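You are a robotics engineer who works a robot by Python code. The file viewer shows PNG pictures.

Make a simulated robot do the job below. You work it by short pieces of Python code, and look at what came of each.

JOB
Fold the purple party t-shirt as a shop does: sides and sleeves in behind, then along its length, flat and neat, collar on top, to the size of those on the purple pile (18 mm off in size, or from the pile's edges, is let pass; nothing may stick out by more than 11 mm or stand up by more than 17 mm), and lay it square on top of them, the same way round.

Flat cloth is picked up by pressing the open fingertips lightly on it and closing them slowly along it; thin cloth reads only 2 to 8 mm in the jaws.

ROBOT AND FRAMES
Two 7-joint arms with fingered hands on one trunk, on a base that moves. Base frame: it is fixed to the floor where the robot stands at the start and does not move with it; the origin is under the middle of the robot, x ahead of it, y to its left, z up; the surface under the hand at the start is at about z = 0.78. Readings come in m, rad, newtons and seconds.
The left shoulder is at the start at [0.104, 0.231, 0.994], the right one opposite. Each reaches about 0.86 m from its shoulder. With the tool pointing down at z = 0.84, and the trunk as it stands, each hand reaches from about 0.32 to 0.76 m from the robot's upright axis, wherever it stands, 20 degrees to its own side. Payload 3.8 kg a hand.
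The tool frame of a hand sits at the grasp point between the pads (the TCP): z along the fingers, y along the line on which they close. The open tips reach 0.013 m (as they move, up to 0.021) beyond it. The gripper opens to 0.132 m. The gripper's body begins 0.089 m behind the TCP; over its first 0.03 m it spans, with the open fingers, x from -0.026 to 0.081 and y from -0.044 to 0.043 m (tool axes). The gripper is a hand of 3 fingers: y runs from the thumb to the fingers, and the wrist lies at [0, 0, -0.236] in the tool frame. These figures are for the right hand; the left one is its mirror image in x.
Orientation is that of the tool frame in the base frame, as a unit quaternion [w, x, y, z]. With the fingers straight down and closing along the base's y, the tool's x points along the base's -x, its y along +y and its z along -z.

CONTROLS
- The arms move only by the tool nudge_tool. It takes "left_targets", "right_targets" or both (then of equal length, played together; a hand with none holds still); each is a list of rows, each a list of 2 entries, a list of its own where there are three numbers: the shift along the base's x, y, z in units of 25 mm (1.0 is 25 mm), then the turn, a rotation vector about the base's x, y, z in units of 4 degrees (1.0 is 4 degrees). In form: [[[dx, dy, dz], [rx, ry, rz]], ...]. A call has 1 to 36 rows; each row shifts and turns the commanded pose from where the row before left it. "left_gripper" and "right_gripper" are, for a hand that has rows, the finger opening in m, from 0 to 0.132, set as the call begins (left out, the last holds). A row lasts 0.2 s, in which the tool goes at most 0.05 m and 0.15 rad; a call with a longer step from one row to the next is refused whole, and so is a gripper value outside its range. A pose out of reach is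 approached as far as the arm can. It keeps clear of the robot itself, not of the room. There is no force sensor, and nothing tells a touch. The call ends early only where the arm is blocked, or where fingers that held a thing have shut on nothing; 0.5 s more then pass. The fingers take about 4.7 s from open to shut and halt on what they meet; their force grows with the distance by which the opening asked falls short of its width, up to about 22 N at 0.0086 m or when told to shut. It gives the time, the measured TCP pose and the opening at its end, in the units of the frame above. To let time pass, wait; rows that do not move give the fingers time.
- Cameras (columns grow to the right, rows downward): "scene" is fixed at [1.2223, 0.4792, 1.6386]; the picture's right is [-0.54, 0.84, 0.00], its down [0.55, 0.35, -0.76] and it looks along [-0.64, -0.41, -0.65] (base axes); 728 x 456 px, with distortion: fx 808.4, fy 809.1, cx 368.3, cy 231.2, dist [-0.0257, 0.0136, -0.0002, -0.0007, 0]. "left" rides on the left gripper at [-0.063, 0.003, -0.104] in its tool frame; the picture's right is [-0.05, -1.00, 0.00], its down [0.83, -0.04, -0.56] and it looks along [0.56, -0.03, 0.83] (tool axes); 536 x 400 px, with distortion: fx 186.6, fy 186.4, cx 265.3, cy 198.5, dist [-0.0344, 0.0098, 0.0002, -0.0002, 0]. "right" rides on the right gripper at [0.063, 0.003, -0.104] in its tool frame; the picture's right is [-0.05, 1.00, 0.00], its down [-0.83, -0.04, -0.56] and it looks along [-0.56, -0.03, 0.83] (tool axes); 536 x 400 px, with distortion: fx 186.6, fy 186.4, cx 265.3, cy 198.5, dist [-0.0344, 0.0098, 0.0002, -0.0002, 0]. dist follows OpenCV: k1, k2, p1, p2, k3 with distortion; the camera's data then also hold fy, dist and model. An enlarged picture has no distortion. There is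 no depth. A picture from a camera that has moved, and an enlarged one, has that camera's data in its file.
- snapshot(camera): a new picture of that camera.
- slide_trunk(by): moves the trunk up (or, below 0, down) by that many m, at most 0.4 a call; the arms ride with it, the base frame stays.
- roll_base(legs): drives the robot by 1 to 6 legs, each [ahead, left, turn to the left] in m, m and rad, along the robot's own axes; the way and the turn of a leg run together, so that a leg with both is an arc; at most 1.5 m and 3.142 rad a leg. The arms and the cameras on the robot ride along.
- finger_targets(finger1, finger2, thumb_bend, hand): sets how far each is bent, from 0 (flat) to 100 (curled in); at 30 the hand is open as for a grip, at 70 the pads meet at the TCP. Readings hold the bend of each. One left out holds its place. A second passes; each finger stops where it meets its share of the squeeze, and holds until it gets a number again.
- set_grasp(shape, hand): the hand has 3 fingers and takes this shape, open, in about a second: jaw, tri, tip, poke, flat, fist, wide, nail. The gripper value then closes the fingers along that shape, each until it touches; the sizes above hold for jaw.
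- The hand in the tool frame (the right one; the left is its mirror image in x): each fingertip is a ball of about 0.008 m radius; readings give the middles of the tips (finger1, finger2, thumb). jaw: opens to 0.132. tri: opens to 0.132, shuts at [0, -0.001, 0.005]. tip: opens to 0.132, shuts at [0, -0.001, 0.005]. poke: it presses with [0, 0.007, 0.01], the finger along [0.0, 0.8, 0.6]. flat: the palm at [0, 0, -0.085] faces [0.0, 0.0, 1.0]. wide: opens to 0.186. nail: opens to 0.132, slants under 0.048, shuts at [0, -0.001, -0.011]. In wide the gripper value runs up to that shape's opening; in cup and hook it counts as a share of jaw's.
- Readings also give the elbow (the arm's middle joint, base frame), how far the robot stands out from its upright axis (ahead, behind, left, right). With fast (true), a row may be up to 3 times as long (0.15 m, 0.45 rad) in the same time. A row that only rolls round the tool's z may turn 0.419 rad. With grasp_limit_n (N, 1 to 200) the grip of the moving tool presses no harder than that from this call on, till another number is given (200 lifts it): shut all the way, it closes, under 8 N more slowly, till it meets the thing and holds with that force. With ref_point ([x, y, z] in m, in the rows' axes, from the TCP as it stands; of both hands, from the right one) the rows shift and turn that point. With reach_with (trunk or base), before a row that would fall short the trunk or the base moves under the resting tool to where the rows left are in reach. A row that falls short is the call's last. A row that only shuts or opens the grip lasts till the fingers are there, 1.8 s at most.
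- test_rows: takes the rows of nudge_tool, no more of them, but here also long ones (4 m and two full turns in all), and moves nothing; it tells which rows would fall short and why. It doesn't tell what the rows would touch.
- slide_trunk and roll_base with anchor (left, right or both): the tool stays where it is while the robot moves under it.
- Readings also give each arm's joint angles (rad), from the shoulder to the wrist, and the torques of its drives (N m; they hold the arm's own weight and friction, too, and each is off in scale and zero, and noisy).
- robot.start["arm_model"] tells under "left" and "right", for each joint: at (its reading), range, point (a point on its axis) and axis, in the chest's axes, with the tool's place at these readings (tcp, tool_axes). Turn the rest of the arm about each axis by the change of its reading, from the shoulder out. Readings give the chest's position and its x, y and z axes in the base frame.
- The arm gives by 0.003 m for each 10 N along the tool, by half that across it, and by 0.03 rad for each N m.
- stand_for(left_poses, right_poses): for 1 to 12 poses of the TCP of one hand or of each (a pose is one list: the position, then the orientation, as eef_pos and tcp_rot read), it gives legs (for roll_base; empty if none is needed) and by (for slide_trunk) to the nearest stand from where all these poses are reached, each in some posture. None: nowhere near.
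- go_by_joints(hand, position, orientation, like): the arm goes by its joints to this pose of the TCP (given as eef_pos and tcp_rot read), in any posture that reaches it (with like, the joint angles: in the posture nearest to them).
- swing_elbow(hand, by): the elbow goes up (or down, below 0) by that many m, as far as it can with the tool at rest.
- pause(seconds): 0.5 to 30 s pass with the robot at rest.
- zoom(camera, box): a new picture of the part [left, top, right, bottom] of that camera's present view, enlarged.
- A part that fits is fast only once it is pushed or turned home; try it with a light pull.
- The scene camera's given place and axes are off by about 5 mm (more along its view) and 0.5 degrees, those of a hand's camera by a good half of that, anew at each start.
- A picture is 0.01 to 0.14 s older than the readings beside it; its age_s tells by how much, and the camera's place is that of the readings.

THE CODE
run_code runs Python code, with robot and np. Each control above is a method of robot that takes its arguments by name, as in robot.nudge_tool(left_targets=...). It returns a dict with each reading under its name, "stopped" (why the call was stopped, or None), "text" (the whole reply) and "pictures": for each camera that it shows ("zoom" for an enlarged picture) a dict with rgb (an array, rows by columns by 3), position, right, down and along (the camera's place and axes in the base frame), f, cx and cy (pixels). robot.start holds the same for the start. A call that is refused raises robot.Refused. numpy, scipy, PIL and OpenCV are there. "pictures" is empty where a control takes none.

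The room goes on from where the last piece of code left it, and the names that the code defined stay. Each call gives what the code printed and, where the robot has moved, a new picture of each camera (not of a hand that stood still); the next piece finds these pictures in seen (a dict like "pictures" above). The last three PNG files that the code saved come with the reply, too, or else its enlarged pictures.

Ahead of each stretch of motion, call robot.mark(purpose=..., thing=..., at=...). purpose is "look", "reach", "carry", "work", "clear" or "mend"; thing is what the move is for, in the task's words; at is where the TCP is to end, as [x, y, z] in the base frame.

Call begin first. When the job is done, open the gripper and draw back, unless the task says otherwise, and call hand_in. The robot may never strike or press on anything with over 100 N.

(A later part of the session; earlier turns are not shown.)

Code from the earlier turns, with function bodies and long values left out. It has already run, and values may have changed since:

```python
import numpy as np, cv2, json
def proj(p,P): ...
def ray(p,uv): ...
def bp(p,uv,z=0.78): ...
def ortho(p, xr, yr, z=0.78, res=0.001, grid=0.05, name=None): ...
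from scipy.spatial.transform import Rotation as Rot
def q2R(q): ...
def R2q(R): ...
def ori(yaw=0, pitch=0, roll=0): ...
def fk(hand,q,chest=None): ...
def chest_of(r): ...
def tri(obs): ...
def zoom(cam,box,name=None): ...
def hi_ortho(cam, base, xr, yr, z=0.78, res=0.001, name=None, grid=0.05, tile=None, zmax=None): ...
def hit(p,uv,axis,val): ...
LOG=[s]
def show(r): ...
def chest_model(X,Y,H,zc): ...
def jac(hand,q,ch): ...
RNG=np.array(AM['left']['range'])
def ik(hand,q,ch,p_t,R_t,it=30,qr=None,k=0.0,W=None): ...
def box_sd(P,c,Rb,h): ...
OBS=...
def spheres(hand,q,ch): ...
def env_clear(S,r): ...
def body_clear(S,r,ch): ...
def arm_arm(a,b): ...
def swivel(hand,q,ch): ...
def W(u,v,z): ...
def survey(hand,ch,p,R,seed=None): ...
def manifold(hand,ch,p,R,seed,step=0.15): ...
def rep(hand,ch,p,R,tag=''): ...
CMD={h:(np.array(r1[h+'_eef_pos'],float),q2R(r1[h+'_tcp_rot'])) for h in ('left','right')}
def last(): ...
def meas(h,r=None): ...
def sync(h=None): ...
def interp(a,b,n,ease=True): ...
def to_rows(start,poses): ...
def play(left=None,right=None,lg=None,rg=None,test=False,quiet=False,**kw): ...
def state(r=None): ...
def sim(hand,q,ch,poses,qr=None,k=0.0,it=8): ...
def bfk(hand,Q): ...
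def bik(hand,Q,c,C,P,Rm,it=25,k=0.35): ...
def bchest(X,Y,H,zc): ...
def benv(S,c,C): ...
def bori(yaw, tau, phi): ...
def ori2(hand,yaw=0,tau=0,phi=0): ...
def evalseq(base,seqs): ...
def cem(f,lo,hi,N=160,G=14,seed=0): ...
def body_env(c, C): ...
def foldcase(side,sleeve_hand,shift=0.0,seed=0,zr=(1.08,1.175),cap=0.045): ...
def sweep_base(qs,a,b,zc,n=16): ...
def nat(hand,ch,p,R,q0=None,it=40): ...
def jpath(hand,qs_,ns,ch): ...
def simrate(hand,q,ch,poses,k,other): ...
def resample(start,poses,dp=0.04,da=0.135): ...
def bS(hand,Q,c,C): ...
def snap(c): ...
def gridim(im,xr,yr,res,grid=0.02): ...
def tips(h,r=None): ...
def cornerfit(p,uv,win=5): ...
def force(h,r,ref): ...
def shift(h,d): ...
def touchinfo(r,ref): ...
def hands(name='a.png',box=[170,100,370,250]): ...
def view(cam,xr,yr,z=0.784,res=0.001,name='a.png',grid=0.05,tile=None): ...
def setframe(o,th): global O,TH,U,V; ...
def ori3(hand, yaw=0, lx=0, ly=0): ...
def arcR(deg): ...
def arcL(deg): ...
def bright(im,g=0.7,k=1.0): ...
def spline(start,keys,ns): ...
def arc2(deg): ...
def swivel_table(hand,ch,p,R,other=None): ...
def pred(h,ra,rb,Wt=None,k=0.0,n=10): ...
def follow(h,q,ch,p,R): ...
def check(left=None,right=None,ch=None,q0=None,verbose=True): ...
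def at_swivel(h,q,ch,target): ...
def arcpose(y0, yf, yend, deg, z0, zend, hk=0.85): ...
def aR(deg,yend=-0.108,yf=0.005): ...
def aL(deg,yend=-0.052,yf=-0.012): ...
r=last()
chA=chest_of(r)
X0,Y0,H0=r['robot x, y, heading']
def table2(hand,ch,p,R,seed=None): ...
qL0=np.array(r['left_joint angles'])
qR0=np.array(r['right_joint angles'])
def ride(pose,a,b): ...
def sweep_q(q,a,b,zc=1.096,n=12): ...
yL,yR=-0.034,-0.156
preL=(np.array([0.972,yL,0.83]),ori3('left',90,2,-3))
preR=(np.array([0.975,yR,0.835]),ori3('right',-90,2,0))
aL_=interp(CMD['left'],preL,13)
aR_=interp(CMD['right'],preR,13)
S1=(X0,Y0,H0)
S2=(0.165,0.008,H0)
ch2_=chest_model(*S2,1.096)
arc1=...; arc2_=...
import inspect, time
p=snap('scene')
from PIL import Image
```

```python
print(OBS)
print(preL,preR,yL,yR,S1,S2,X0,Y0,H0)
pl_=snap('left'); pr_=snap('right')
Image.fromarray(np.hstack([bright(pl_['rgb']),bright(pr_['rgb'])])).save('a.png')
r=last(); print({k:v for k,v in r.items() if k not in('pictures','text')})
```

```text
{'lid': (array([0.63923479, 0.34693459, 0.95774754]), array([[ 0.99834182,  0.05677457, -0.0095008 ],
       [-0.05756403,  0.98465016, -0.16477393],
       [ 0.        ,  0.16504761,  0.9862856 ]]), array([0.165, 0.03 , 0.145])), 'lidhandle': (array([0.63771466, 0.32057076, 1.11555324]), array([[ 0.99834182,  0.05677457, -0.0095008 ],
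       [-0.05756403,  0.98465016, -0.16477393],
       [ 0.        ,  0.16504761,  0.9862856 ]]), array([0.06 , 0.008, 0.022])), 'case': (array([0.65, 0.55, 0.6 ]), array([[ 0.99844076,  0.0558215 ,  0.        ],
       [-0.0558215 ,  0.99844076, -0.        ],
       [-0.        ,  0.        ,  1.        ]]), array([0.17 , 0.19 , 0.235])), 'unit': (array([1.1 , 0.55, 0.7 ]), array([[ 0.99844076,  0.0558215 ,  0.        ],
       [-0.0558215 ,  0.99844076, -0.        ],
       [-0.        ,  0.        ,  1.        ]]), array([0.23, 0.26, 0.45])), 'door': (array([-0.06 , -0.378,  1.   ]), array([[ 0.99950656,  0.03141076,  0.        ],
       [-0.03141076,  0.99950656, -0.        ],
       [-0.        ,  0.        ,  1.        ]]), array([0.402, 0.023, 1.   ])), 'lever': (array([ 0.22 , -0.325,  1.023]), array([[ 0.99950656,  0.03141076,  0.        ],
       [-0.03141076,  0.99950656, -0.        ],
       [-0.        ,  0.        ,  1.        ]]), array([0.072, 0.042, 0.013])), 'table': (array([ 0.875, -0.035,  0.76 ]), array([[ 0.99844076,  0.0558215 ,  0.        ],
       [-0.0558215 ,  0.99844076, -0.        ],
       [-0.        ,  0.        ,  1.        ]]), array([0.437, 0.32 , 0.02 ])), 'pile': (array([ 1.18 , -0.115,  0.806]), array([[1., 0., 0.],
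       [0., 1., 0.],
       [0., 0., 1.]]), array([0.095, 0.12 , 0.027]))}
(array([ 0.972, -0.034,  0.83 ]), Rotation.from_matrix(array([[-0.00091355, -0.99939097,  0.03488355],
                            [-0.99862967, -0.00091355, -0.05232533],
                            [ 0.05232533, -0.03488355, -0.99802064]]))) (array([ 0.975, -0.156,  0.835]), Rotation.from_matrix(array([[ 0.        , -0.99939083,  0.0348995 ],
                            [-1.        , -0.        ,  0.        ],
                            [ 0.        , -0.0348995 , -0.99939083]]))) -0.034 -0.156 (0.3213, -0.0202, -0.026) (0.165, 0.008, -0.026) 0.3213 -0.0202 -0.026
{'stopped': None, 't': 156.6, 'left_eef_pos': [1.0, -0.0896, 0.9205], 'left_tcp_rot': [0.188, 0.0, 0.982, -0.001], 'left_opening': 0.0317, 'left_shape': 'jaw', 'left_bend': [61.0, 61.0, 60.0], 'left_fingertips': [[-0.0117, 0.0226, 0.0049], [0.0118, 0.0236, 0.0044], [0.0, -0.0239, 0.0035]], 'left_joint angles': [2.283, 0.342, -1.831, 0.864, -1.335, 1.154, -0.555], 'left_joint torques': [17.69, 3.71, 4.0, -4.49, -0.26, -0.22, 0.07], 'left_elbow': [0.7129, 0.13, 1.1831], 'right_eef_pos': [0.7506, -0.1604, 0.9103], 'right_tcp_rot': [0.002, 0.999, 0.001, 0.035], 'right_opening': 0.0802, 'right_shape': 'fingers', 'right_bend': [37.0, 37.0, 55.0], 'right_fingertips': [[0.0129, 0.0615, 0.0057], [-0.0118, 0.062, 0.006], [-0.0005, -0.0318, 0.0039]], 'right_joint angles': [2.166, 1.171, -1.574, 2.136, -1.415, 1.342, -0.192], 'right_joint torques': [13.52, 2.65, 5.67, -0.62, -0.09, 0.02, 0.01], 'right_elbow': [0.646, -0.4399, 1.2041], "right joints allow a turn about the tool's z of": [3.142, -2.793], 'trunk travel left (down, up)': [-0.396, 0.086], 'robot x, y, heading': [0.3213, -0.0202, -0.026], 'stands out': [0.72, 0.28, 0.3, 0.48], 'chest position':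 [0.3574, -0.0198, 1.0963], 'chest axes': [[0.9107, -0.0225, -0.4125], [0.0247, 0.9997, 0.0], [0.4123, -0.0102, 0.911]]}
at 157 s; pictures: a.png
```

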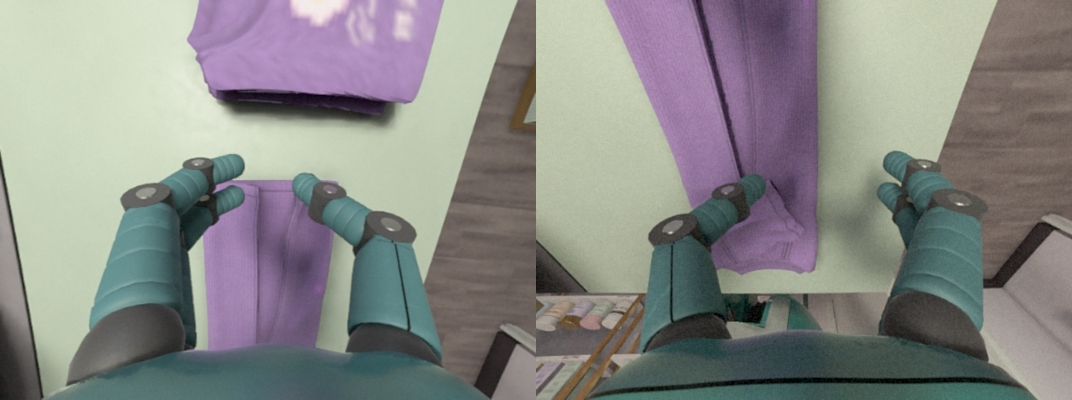

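```python
def desc(P):
    for p_,R_ in P: 
        z_=R_.as_matrix()[:,2]; print('   ',np.round(p_,3),'lean x %.0f y %.0f'%(np.degrees(np.arctan2(z_[0],-z_[2])),np.degrees(np.arctan2(z_[1],-z_[2]))))
print(type(arc1),type(arc2_))
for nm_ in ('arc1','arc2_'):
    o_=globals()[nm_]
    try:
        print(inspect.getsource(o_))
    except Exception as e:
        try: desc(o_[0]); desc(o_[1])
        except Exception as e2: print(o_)
print(RNG)
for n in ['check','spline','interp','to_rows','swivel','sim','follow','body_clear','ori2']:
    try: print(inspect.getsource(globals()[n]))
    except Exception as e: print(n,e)
```

```text
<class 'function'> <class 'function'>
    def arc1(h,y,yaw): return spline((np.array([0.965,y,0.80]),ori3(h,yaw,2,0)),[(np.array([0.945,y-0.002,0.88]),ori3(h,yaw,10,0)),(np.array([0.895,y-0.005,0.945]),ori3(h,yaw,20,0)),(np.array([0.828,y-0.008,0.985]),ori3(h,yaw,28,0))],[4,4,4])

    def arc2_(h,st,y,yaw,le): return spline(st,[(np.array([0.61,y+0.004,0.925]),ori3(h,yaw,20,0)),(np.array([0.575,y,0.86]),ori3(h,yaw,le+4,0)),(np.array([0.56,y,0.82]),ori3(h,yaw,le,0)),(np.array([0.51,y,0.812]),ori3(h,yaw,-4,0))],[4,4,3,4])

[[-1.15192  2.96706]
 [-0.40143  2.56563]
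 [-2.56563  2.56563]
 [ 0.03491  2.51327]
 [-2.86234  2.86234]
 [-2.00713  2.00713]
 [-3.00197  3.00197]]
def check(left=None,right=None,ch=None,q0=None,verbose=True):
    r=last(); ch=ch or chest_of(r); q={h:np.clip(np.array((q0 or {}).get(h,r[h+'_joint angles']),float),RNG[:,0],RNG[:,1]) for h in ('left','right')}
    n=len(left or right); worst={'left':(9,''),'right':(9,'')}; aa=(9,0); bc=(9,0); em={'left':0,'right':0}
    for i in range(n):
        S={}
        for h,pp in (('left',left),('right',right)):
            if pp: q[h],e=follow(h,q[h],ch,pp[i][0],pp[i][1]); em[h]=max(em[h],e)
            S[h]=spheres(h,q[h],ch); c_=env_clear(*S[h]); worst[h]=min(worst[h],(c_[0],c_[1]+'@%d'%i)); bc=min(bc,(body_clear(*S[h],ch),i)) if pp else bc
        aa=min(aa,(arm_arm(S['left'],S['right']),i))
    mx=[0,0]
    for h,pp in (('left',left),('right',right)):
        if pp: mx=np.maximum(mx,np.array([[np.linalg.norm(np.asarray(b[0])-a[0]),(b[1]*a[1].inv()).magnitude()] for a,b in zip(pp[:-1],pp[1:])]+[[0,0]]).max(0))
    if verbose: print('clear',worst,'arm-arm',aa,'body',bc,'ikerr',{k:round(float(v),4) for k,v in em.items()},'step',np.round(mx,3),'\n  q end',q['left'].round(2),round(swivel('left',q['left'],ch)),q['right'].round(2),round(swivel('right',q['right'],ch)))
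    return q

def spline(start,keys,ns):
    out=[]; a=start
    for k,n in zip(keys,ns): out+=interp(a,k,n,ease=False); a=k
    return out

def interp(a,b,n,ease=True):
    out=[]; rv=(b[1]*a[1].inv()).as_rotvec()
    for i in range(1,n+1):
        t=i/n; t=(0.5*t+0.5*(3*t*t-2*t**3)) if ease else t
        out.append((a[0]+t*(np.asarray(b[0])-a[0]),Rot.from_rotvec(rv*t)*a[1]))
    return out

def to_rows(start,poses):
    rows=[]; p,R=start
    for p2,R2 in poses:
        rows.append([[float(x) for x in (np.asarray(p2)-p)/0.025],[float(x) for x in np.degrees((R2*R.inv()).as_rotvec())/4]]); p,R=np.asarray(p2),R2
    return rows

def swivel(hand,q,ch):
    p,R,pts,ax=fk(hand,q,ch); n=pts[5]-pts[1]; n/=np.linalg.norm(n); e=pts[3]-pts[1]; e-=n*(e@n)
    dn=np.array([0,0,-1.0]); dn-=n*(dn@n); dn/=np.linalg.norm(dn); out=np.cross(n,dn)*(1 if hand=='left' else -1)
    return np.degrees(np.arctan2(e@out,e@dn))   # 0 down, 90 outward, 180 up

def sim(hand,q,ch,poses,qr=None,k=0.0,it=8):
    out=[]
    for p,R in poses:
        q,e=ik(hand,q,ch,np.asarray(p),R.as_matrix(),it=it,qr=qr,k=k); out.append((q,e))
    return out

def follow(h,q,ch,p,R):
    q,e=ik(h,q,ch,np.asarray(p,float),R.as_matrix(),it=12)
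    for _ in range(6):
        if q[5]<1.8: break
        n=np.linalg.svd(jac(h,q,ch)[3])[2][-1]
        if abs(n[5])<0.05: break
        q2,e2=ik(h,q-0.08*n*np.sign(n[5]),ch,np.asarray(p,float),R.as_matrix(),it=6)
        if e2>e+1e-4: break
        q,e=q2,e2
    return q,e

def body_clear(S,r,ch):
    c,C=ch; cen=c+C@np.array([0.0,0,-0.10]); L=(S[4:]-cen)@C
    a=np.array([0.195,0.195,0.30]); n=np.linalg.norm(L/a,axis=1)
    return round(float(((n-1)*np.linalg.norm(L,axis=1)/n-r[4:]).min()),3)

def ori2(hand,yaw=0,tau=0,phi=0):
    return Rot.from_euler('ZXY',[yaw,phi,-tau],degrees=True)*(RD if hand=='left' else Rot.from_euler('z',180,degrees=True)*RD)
at 157 s; pictures: none, as the robot has not moved
```

```python
import os
print(sorted(os.listdir('.'))[:80])
for n in ['P10','P11','P12','P13','PA','PB','Zr','Z0','ims']:
    o_=globals()[n]
    print(n,type(o_), list(o_.keys()) if isinstance(o_,dict) else len(o_))
zs=zoom('scene',[130,220,370,400],'z1.png')
tiles=[]
for n in ['P13','PA','PB']:
    o_=globals()[n]
    if isinstance(o_,dict) and 'scene' in o_: tiles.append(o_['scene']['rgb'])
if tiles: Image.fromarray(np.vstack(tiles)).save('old.png')
print(len(LOG), sum(1 for r in LOG if r.get('pictures')))
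```

```text
['.link', '.mark', '.new', '.shown', 'a.png', 'b.png', 'c.png', 'now.json', 'pics', 'printed.txt', 'scene_now.png']
P10 <class 'dict'> ['scene', 'right', 'left']
P11 <class 'dict'> ['scene', 'right']
P12 <class 'dict'> ['scene', 'right']
P13 <class 'dict'> ['scene', 'right']
PA <class 'dict'> ['position', 'right', 'down', 'along', 'f', 'cx', 'cy', 'age_s', 'rgb']
PB <class 'dict'> ['position', 'right', 'down', 'along', 'f', 'cx', 'cy', 'age_s', 'rgb']
Zr <class 'dict'> ['position', 'right', 'down', 'along', 'f', 'cx', 'cy', 'age_s', 'rgb']
Z0 <class 'dict'> ['position', 'right', 'down', 'along', 'f', 'cx', 'cy', 'age_s', 'rgb']
ims <class 'list'> 0
70 1
at 157 s; pictures: z1.png, old.png
```

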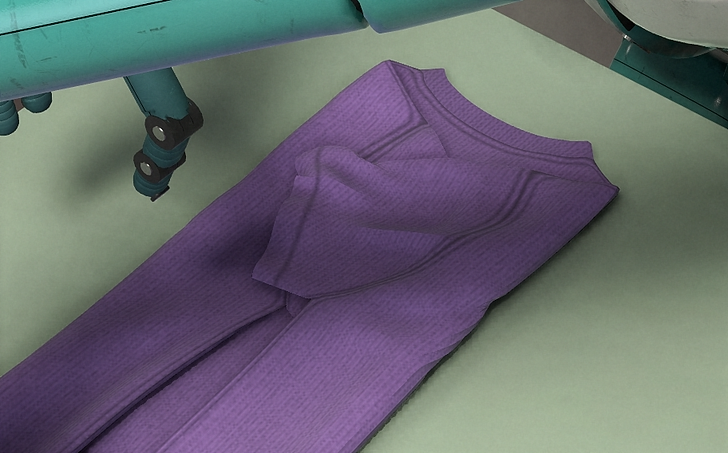

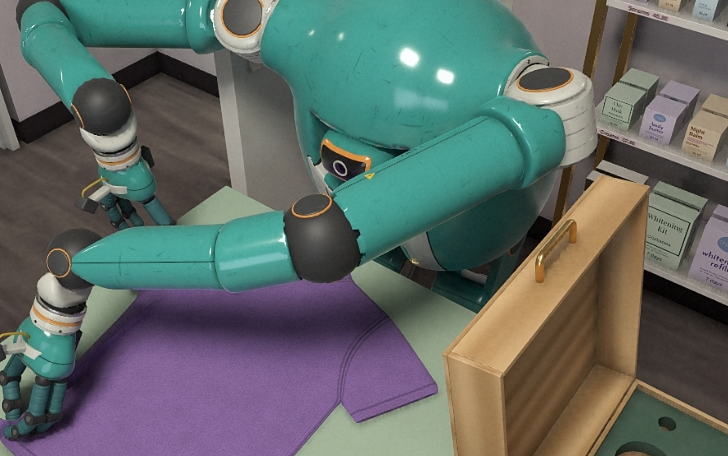

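```python
fs=sorted(os.listdir('pics'))
sc=sorted([f for f in fs if f.endswith('_scene.png')],key=lambda f:int(f.split('_')[0]))
print(len(sc),[f.split('_')[0] for f in sc])
def sheet(files,name,crop=(0,150,480,456),cols=4,scale=0.8):
    T=[]
    for f in files:
        im=Image.open('pics/'+f).convert('RGB')
        if crop: im=im.crop(crop)
        im=im.resize((int(im.width*scale),int(im.height*scale))); a=np.array(im); cv2.putText(a,f.split('_')[0],(4,16),0,0.55,(255,255,0),2); T.append(a)
    while len(T)%cols: T.append(np.zeros_like(T[0]))
    Image.fromarray(np.vstack([np.hstack(T[i:i+cols]) for i in range(0,len(T),cols)])).save(name)
sel=sc[-60:]
sheet(sel[:20],'a.png'); sheet(sel[20:40],'b.png'); sheet(sel[40:],'c.png')
```

```text
77 ['000', '001', '011', '044', '071', '104', '120', '137', '149', '152', '160', '170', '173', '174', '191', '200', '202', '209', '213', '219', '221', '227', '229', '235', '240', '241', '251', '256', '262', '265', '269', '270', '296', '297', '316', '318', '325', '327', '354', '360', '375', '381', '390', '394', '397', '400', '418', '421', '438', '440', '442', '444', '459', '461', '471', '482', '488', '498', '510', '518', '530', '534', '539', '541', '543', '550', '552', '576', '582', '597', '599', '605', '615', '621', '633', '639', '640']
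at 157 s; pictures: a.png, b.png, c.png
```

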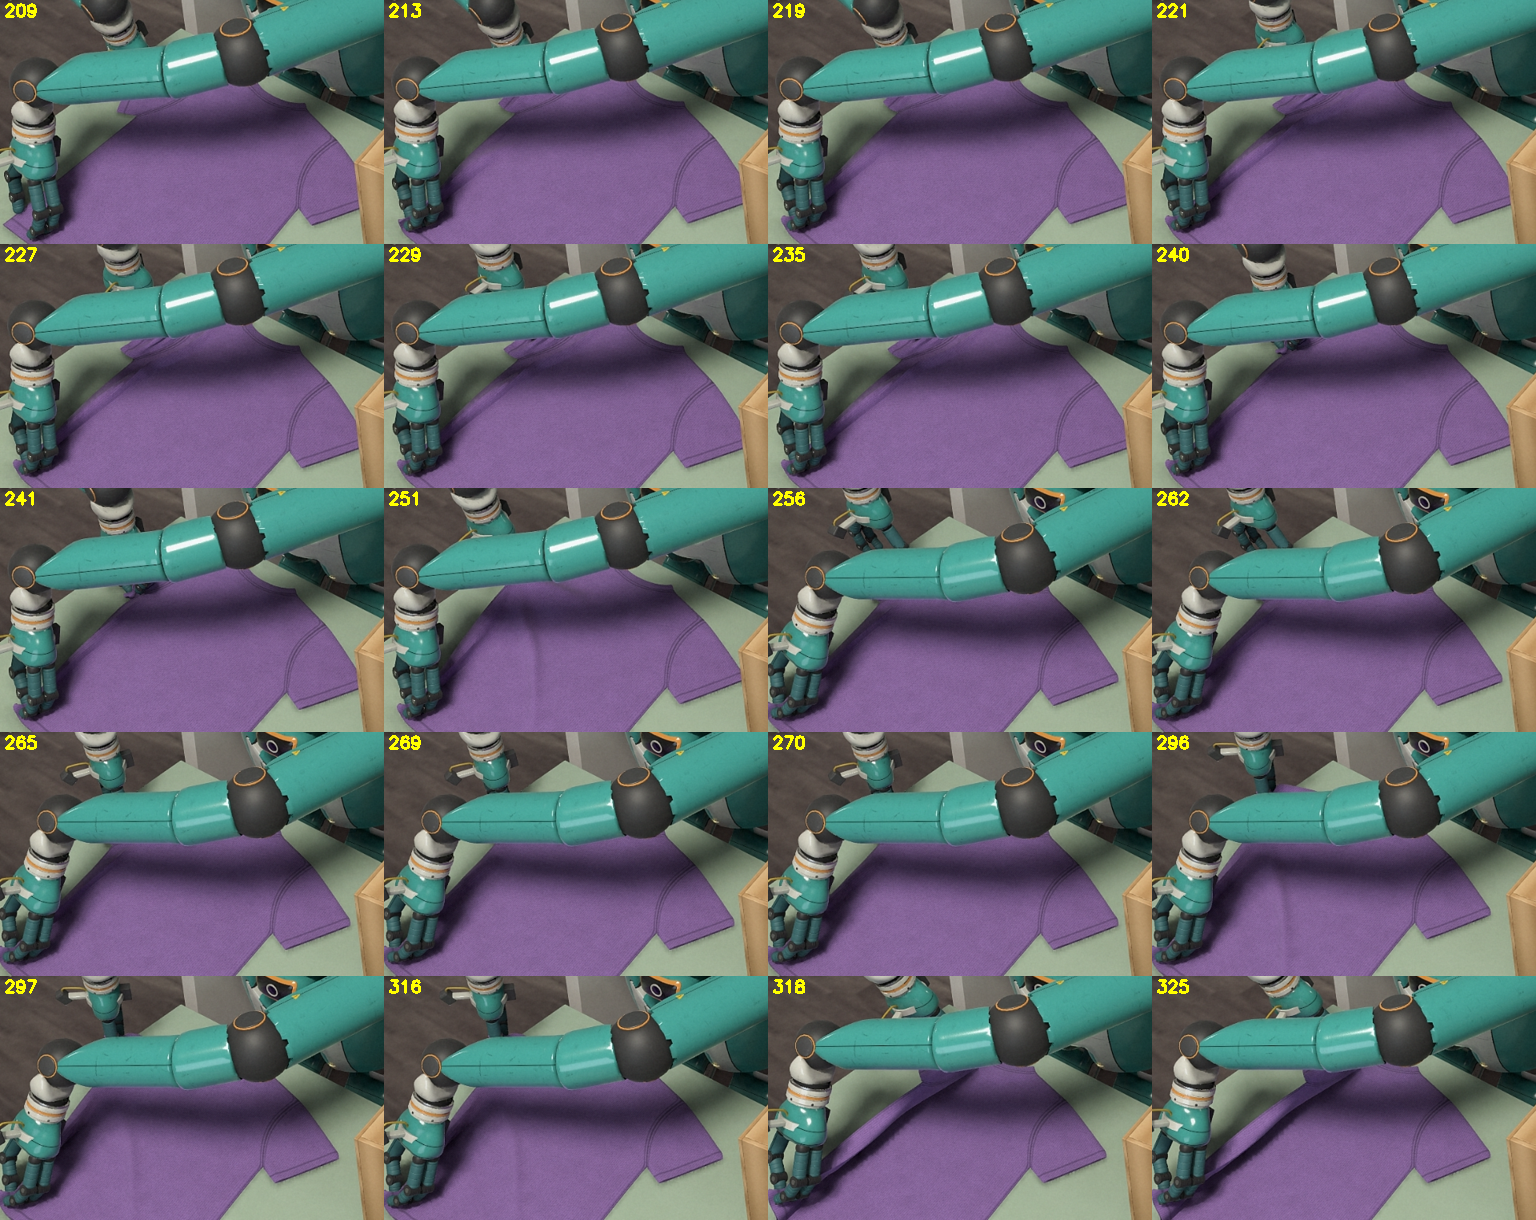

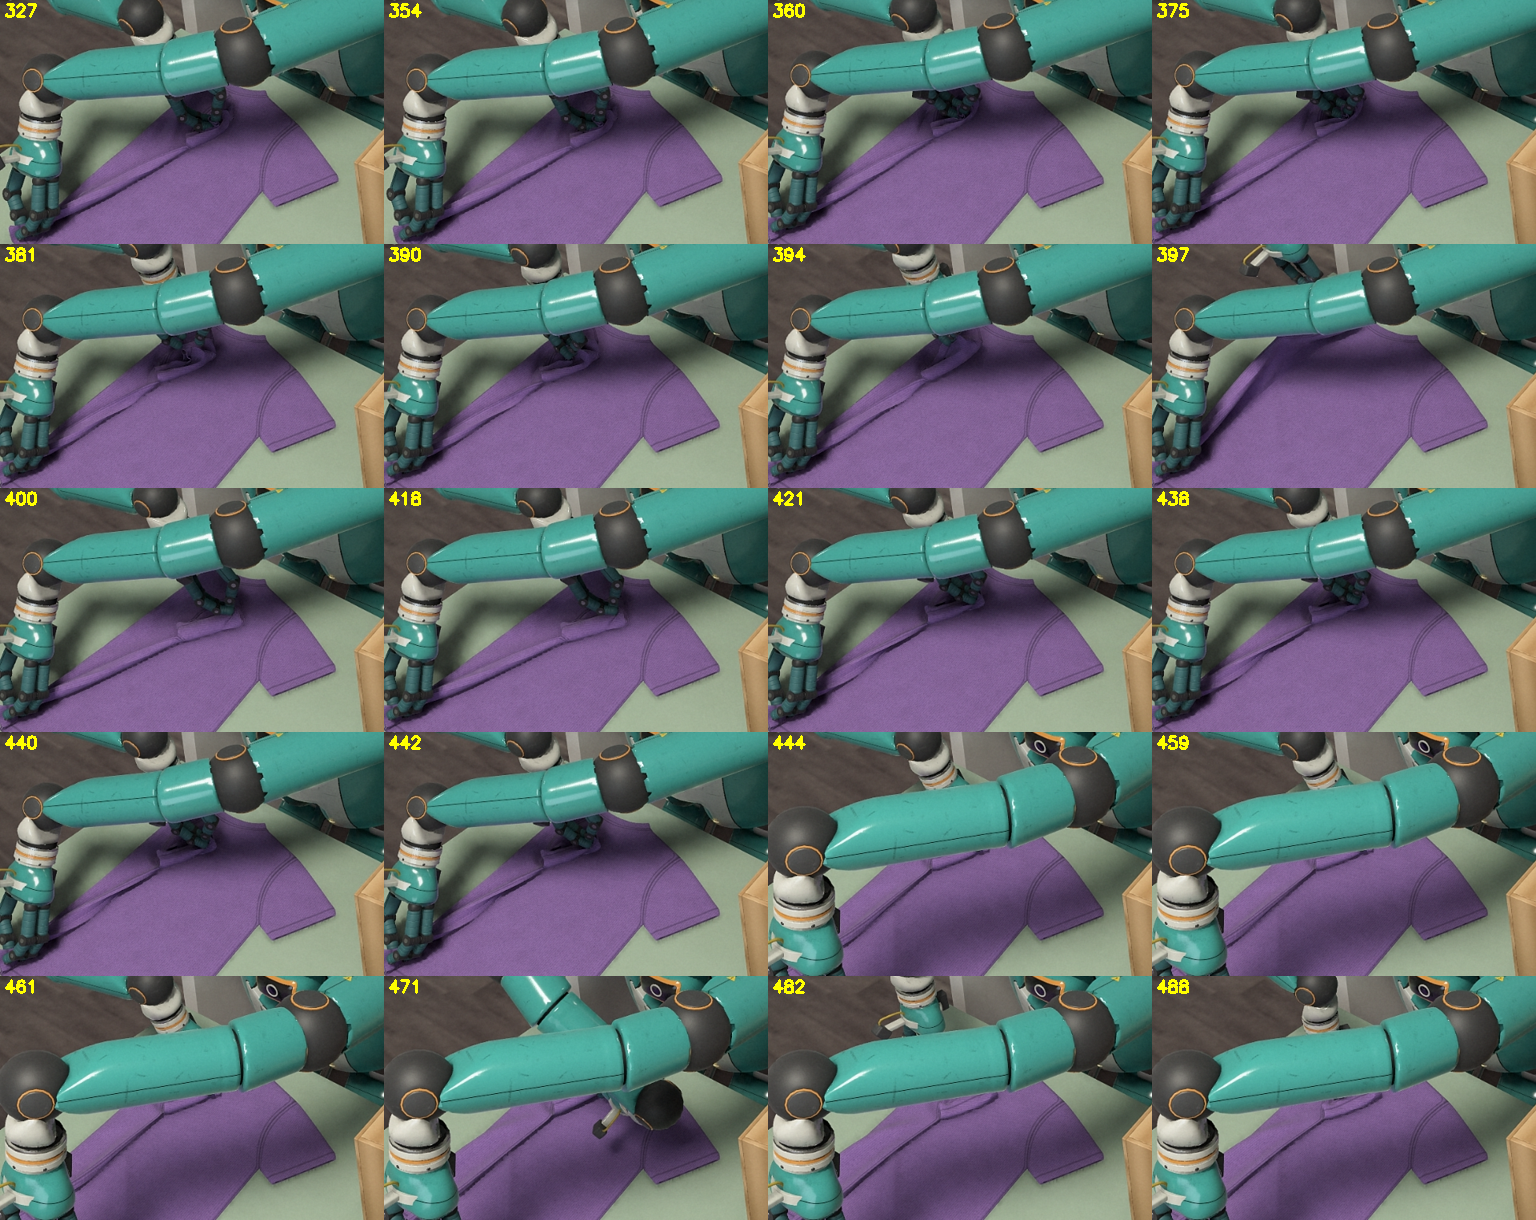

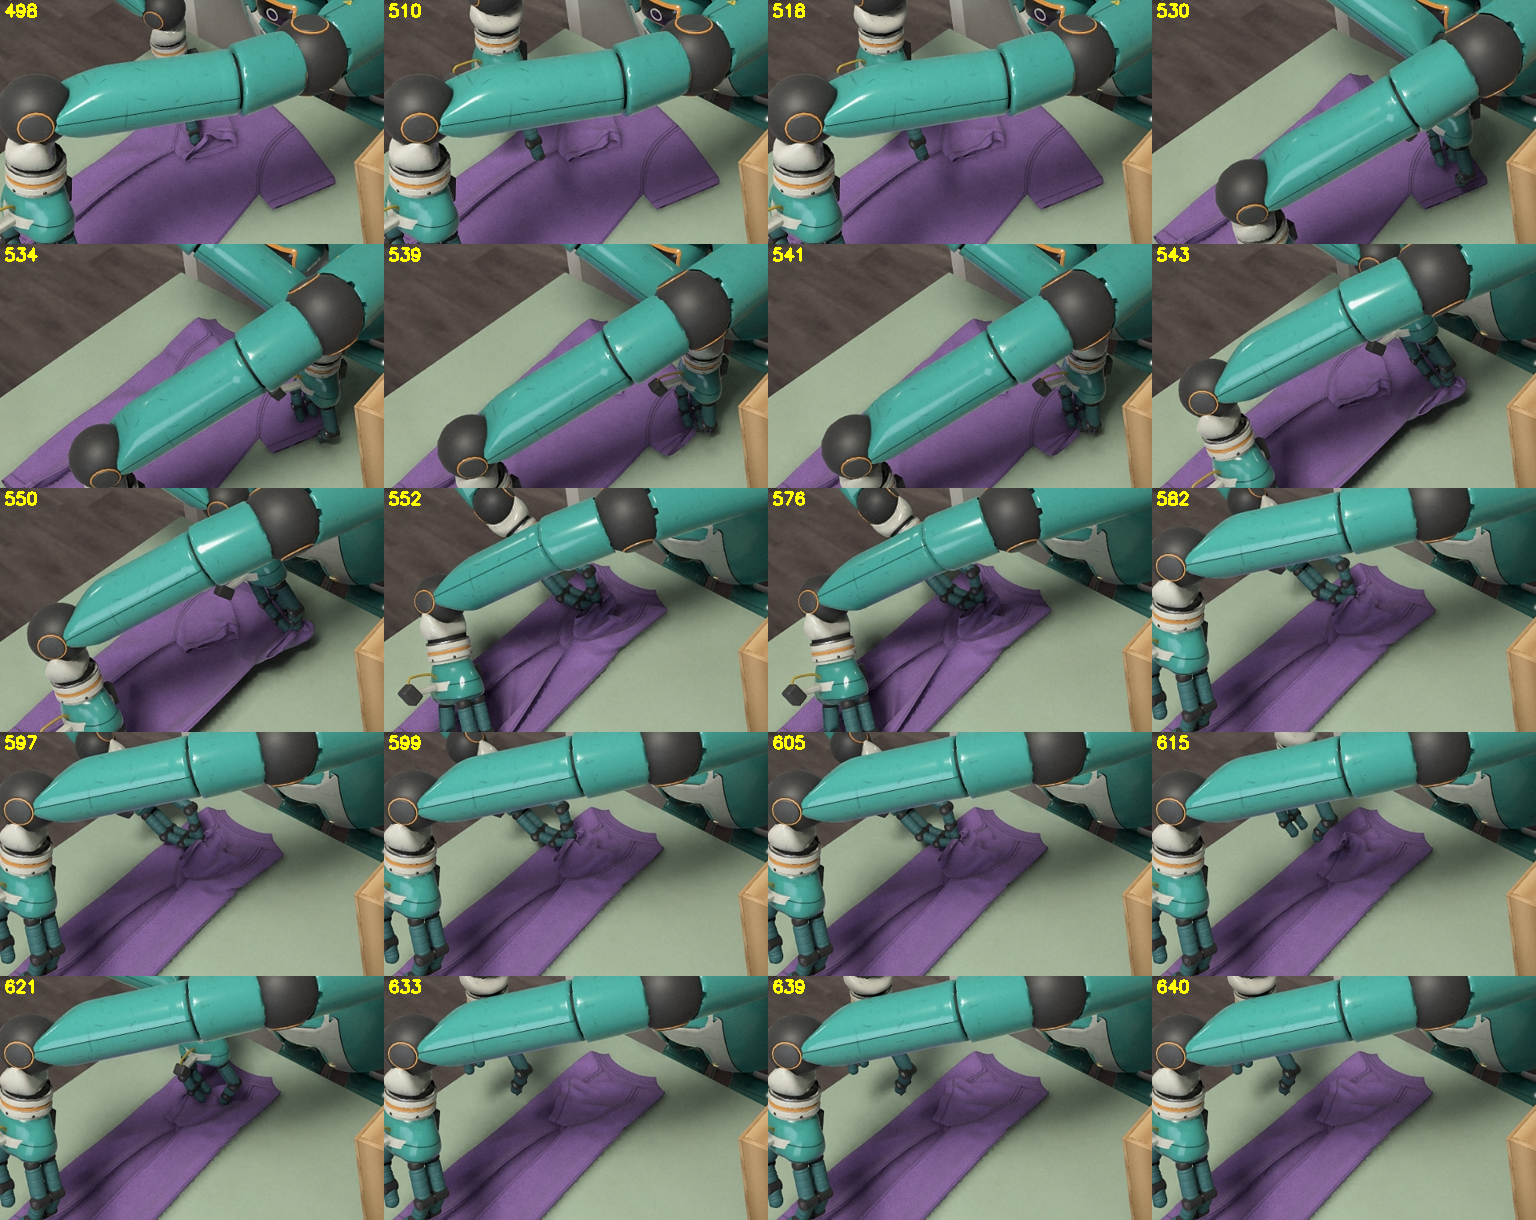

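```python
T=[np.array(Image.open('pics/%s_scene.png'%n).convert('RGB')) for n in ('000','011','044','104')]
Image.fromarray(np.vstack([np.hstack(T[:2]),np.hstack(T[2:])])).save('a.png')
rf=sorted([f for f in fs if f.endswith('_right.png')],key=lambda f:int(f.split('_')[0]))
lf=sorted([f for f in fs if f.endswith('_left.png')],key=lambda f:int(f.split('_')[0]))
sheet(rf[:12],'b.png',crop=None,cols=4,scale=0.72); sheet(lf[:12],'c.png',crop=None,cols=4,scale=0.72)
print(robot.start['stands out'], robot.start['chest position'])
```

```text
[0.58, 0.29, 0.52, 0.31] [0.059, -0.0001, 0.9792]
at 157 s; pictures: a.png, b.png, c.png
```

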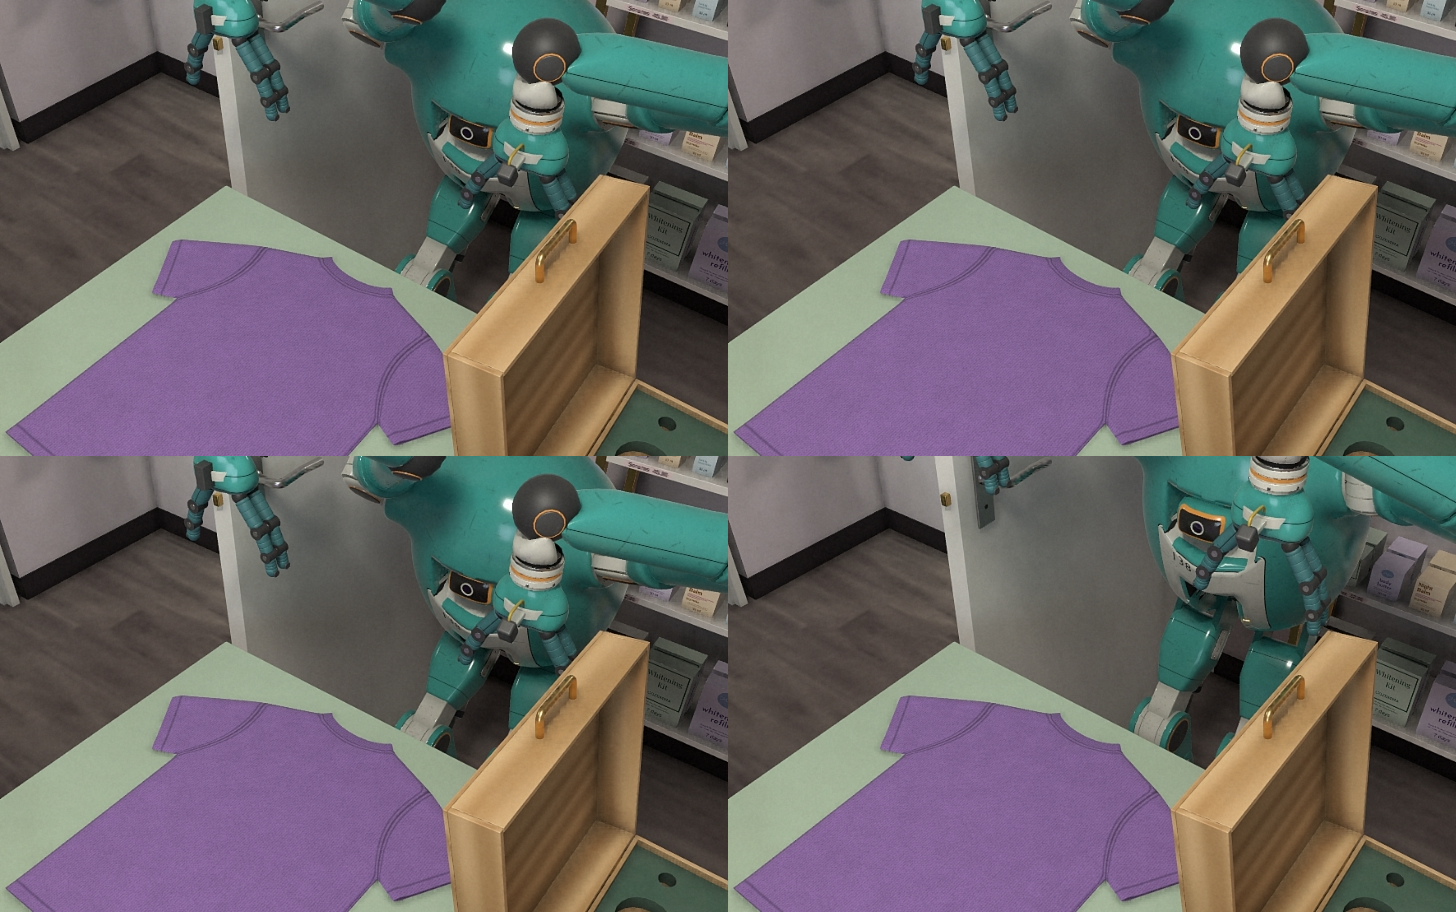

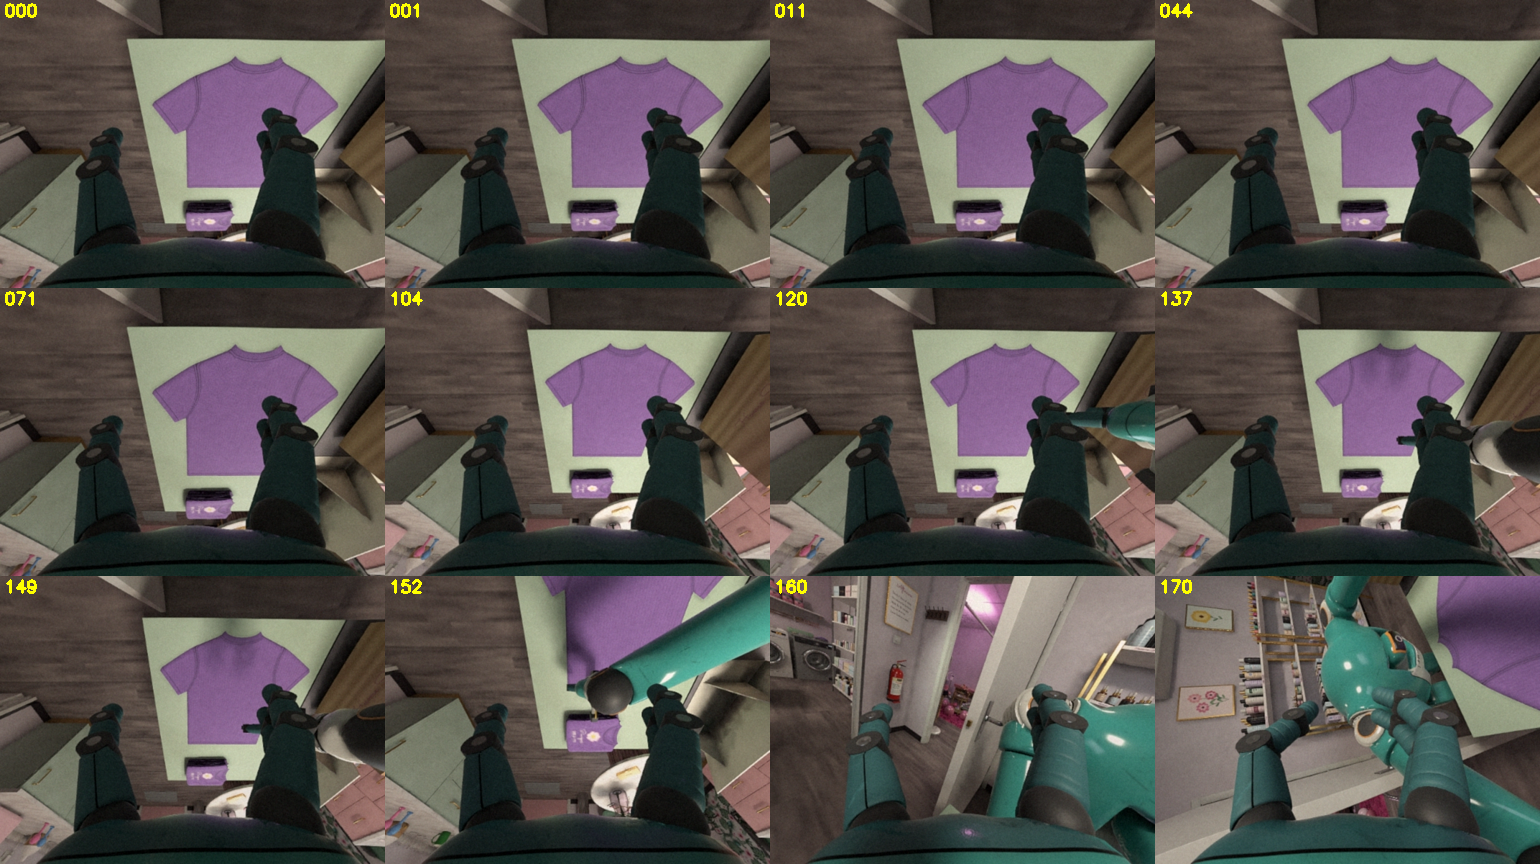

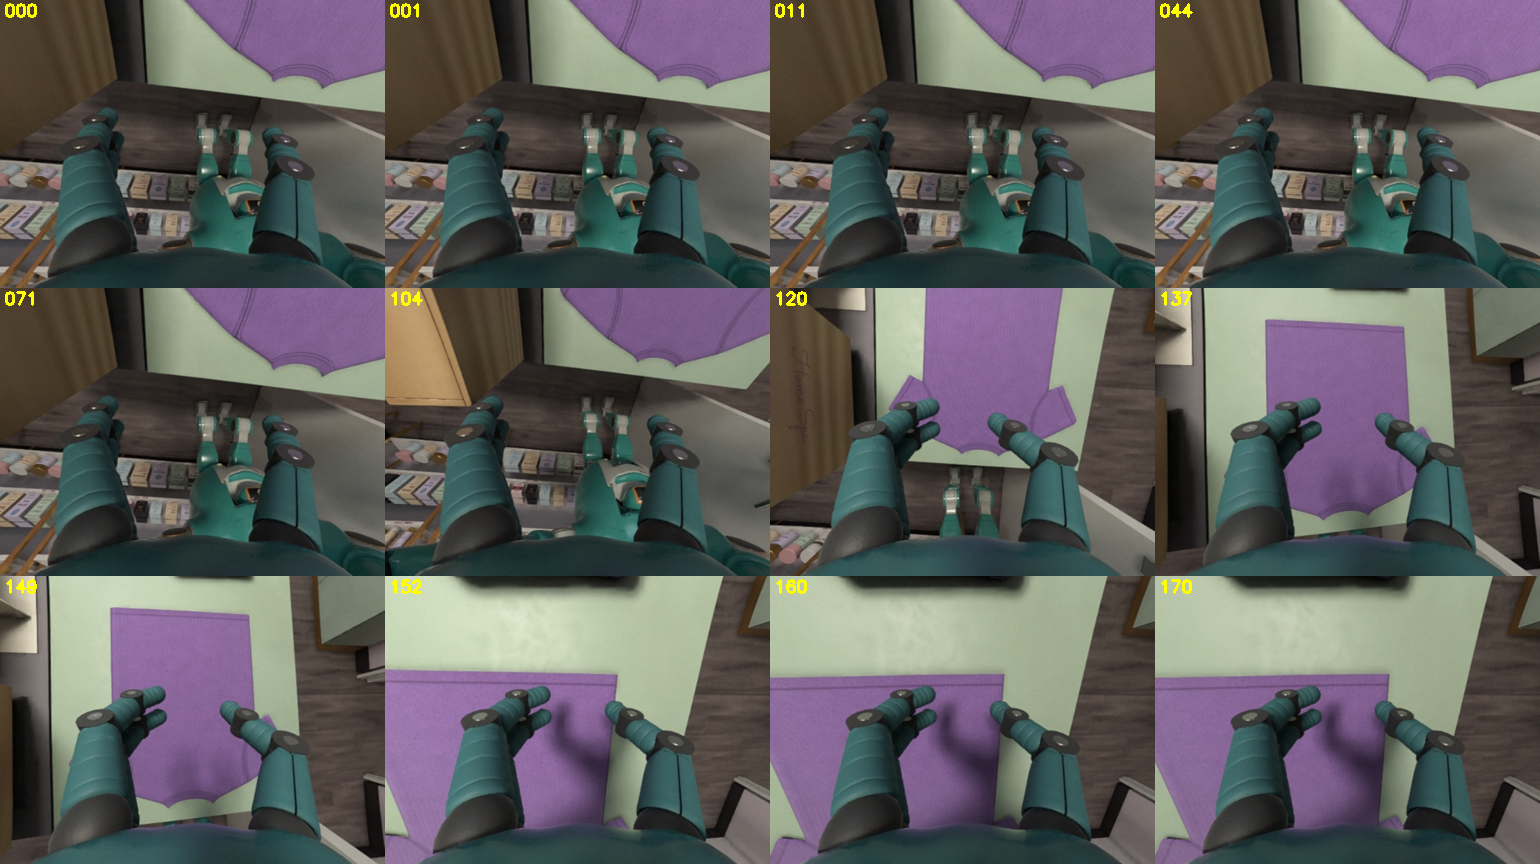

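```python
S0=robot.start['pictures']
sc0=S0['scene']; l0=S0['left']
Image.fromarray(bright(l0['rgb'],0.55)).resize((1340,1000)).save('a.png')
Image.fromarray(bright(snap('scene')['rgb'][0:456,480:728],0.6)).resize((744,1368)).save('b.png')
for uv in [(645,272),(680,295),(725,322)]: print(uv,bp(sc0,uv,0.0).round(3))
print(l0['position'])
```

```text
(645, 272) [[-0.656  0.233  0.   ]]
(680, 295) [[-0.618  0.349  0.   ]]
(725, 322) [[-0.581  0.485  0.   ]]
[0.5228 0.2142 1.0852]
at 157 s; pictures: a.png, b.png
```

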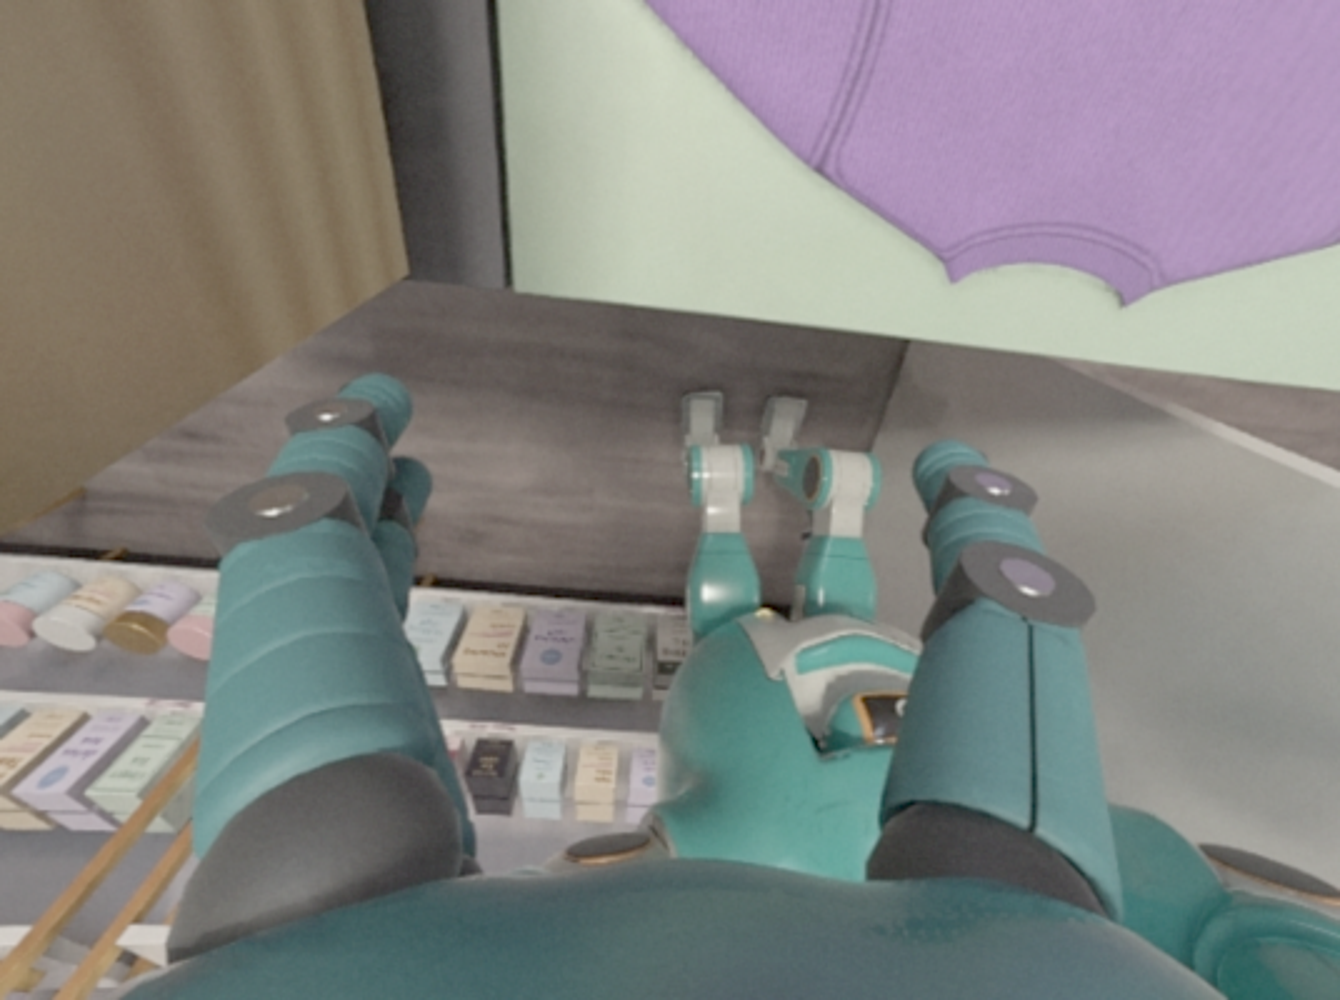

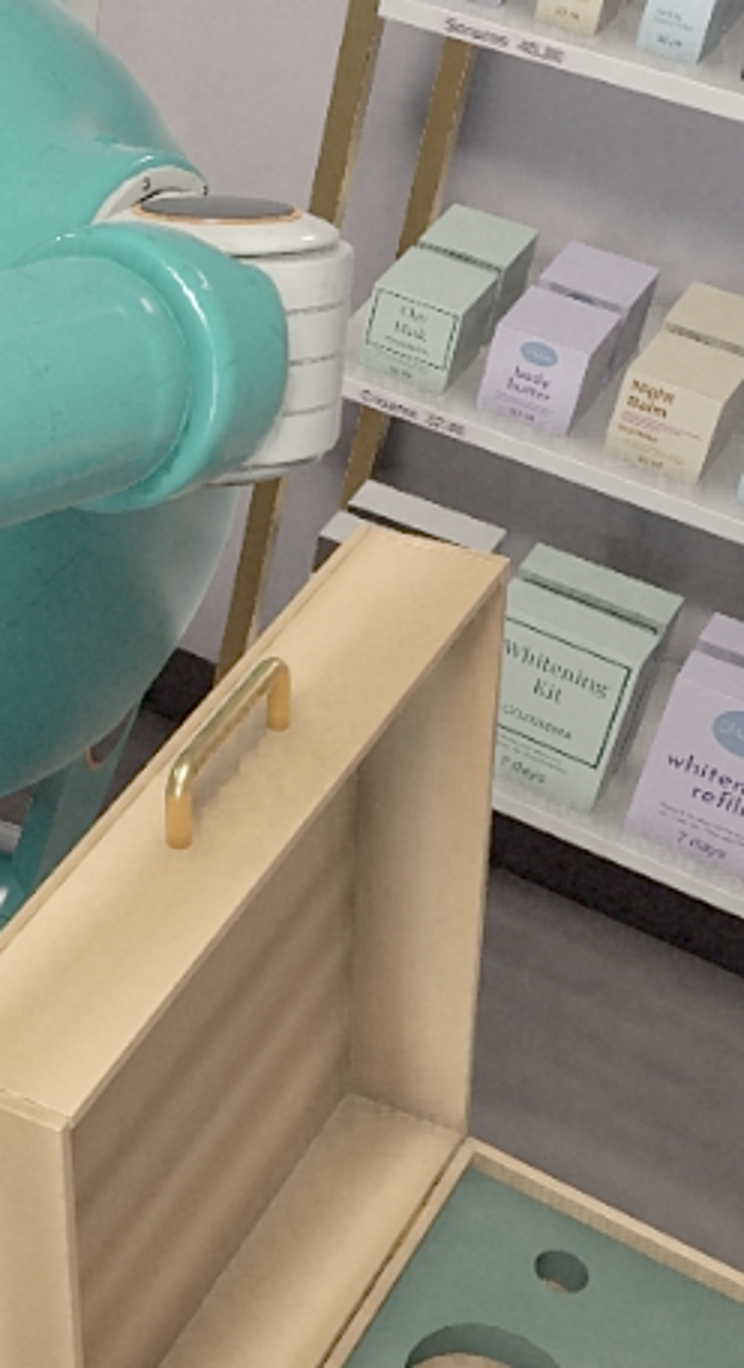

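```python
sn=snap('scene')
print(tri([(sn,(480+413/3,413/3)),(l0,(492/2.5,729/2.5))]))
print(tri([(sn,(480+595/3,812/3)),(l0,(592/2.5,612/2.5))]))
print(tri([(sn,(480+622/3,832/3)),(l0,(584/2.5,614/2.5))]))
for uv in [(500,590),(650,600),(200,565),(50,555)]: print(bp(l0,np.array(uv)/2.5,0.0).round(3))
# table near edge and left edge from the start pictures
for uv in [(520,292),(700,316),(900,340),(1100,364),(1330,388),(505,150),(498,10)]: print('edge',bp(l0,np.array(uv)/2.5,0.781).round(3))
for uv in [(228,186),(300,224),(400,277),(470,314)]: print('scene edge',bp(sc0,uv,0.781).round(3))
```

```text
(array([0.30241834, 0.27686897, 0.99893492]), [0.0326, 0.0326])
(array([-0.32525543,  0.34651308,  0.32322114]), [0.0051, 0.0051])
(array([-0.35581532,  0.36945132,  0.2952201 ]), [0.0006, 0.0006])
[[-0.586  0.695  0.   ]]
[[-0.608  0.208  0.   ]]
[[-0.526  1.644  0.   ]]
[[-0.505  2.101  0.   ]]
edge [[0.467 0.299 0.781]]
edge [[0.457 0.188 0.781]]
edge [[0.449 0.058 0.781]]
edge [[ 0.441 -0.084  0.781]]
edge [[ 0.432 -0.254  0.781]]
edge [[0.538 0.299 0.781]]
edge [[0.592 0.295 0.781]]
scene edge [[ 0.421 -0.328  0.781]]
scene edge [[ 0.435 -0.163  0.781]]
scene edge [[0.453 0.04  0.781]]
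scene edge [[0.464 0.165 0.781]]
at 157 s; pictures: none, as the robot has not moved
```

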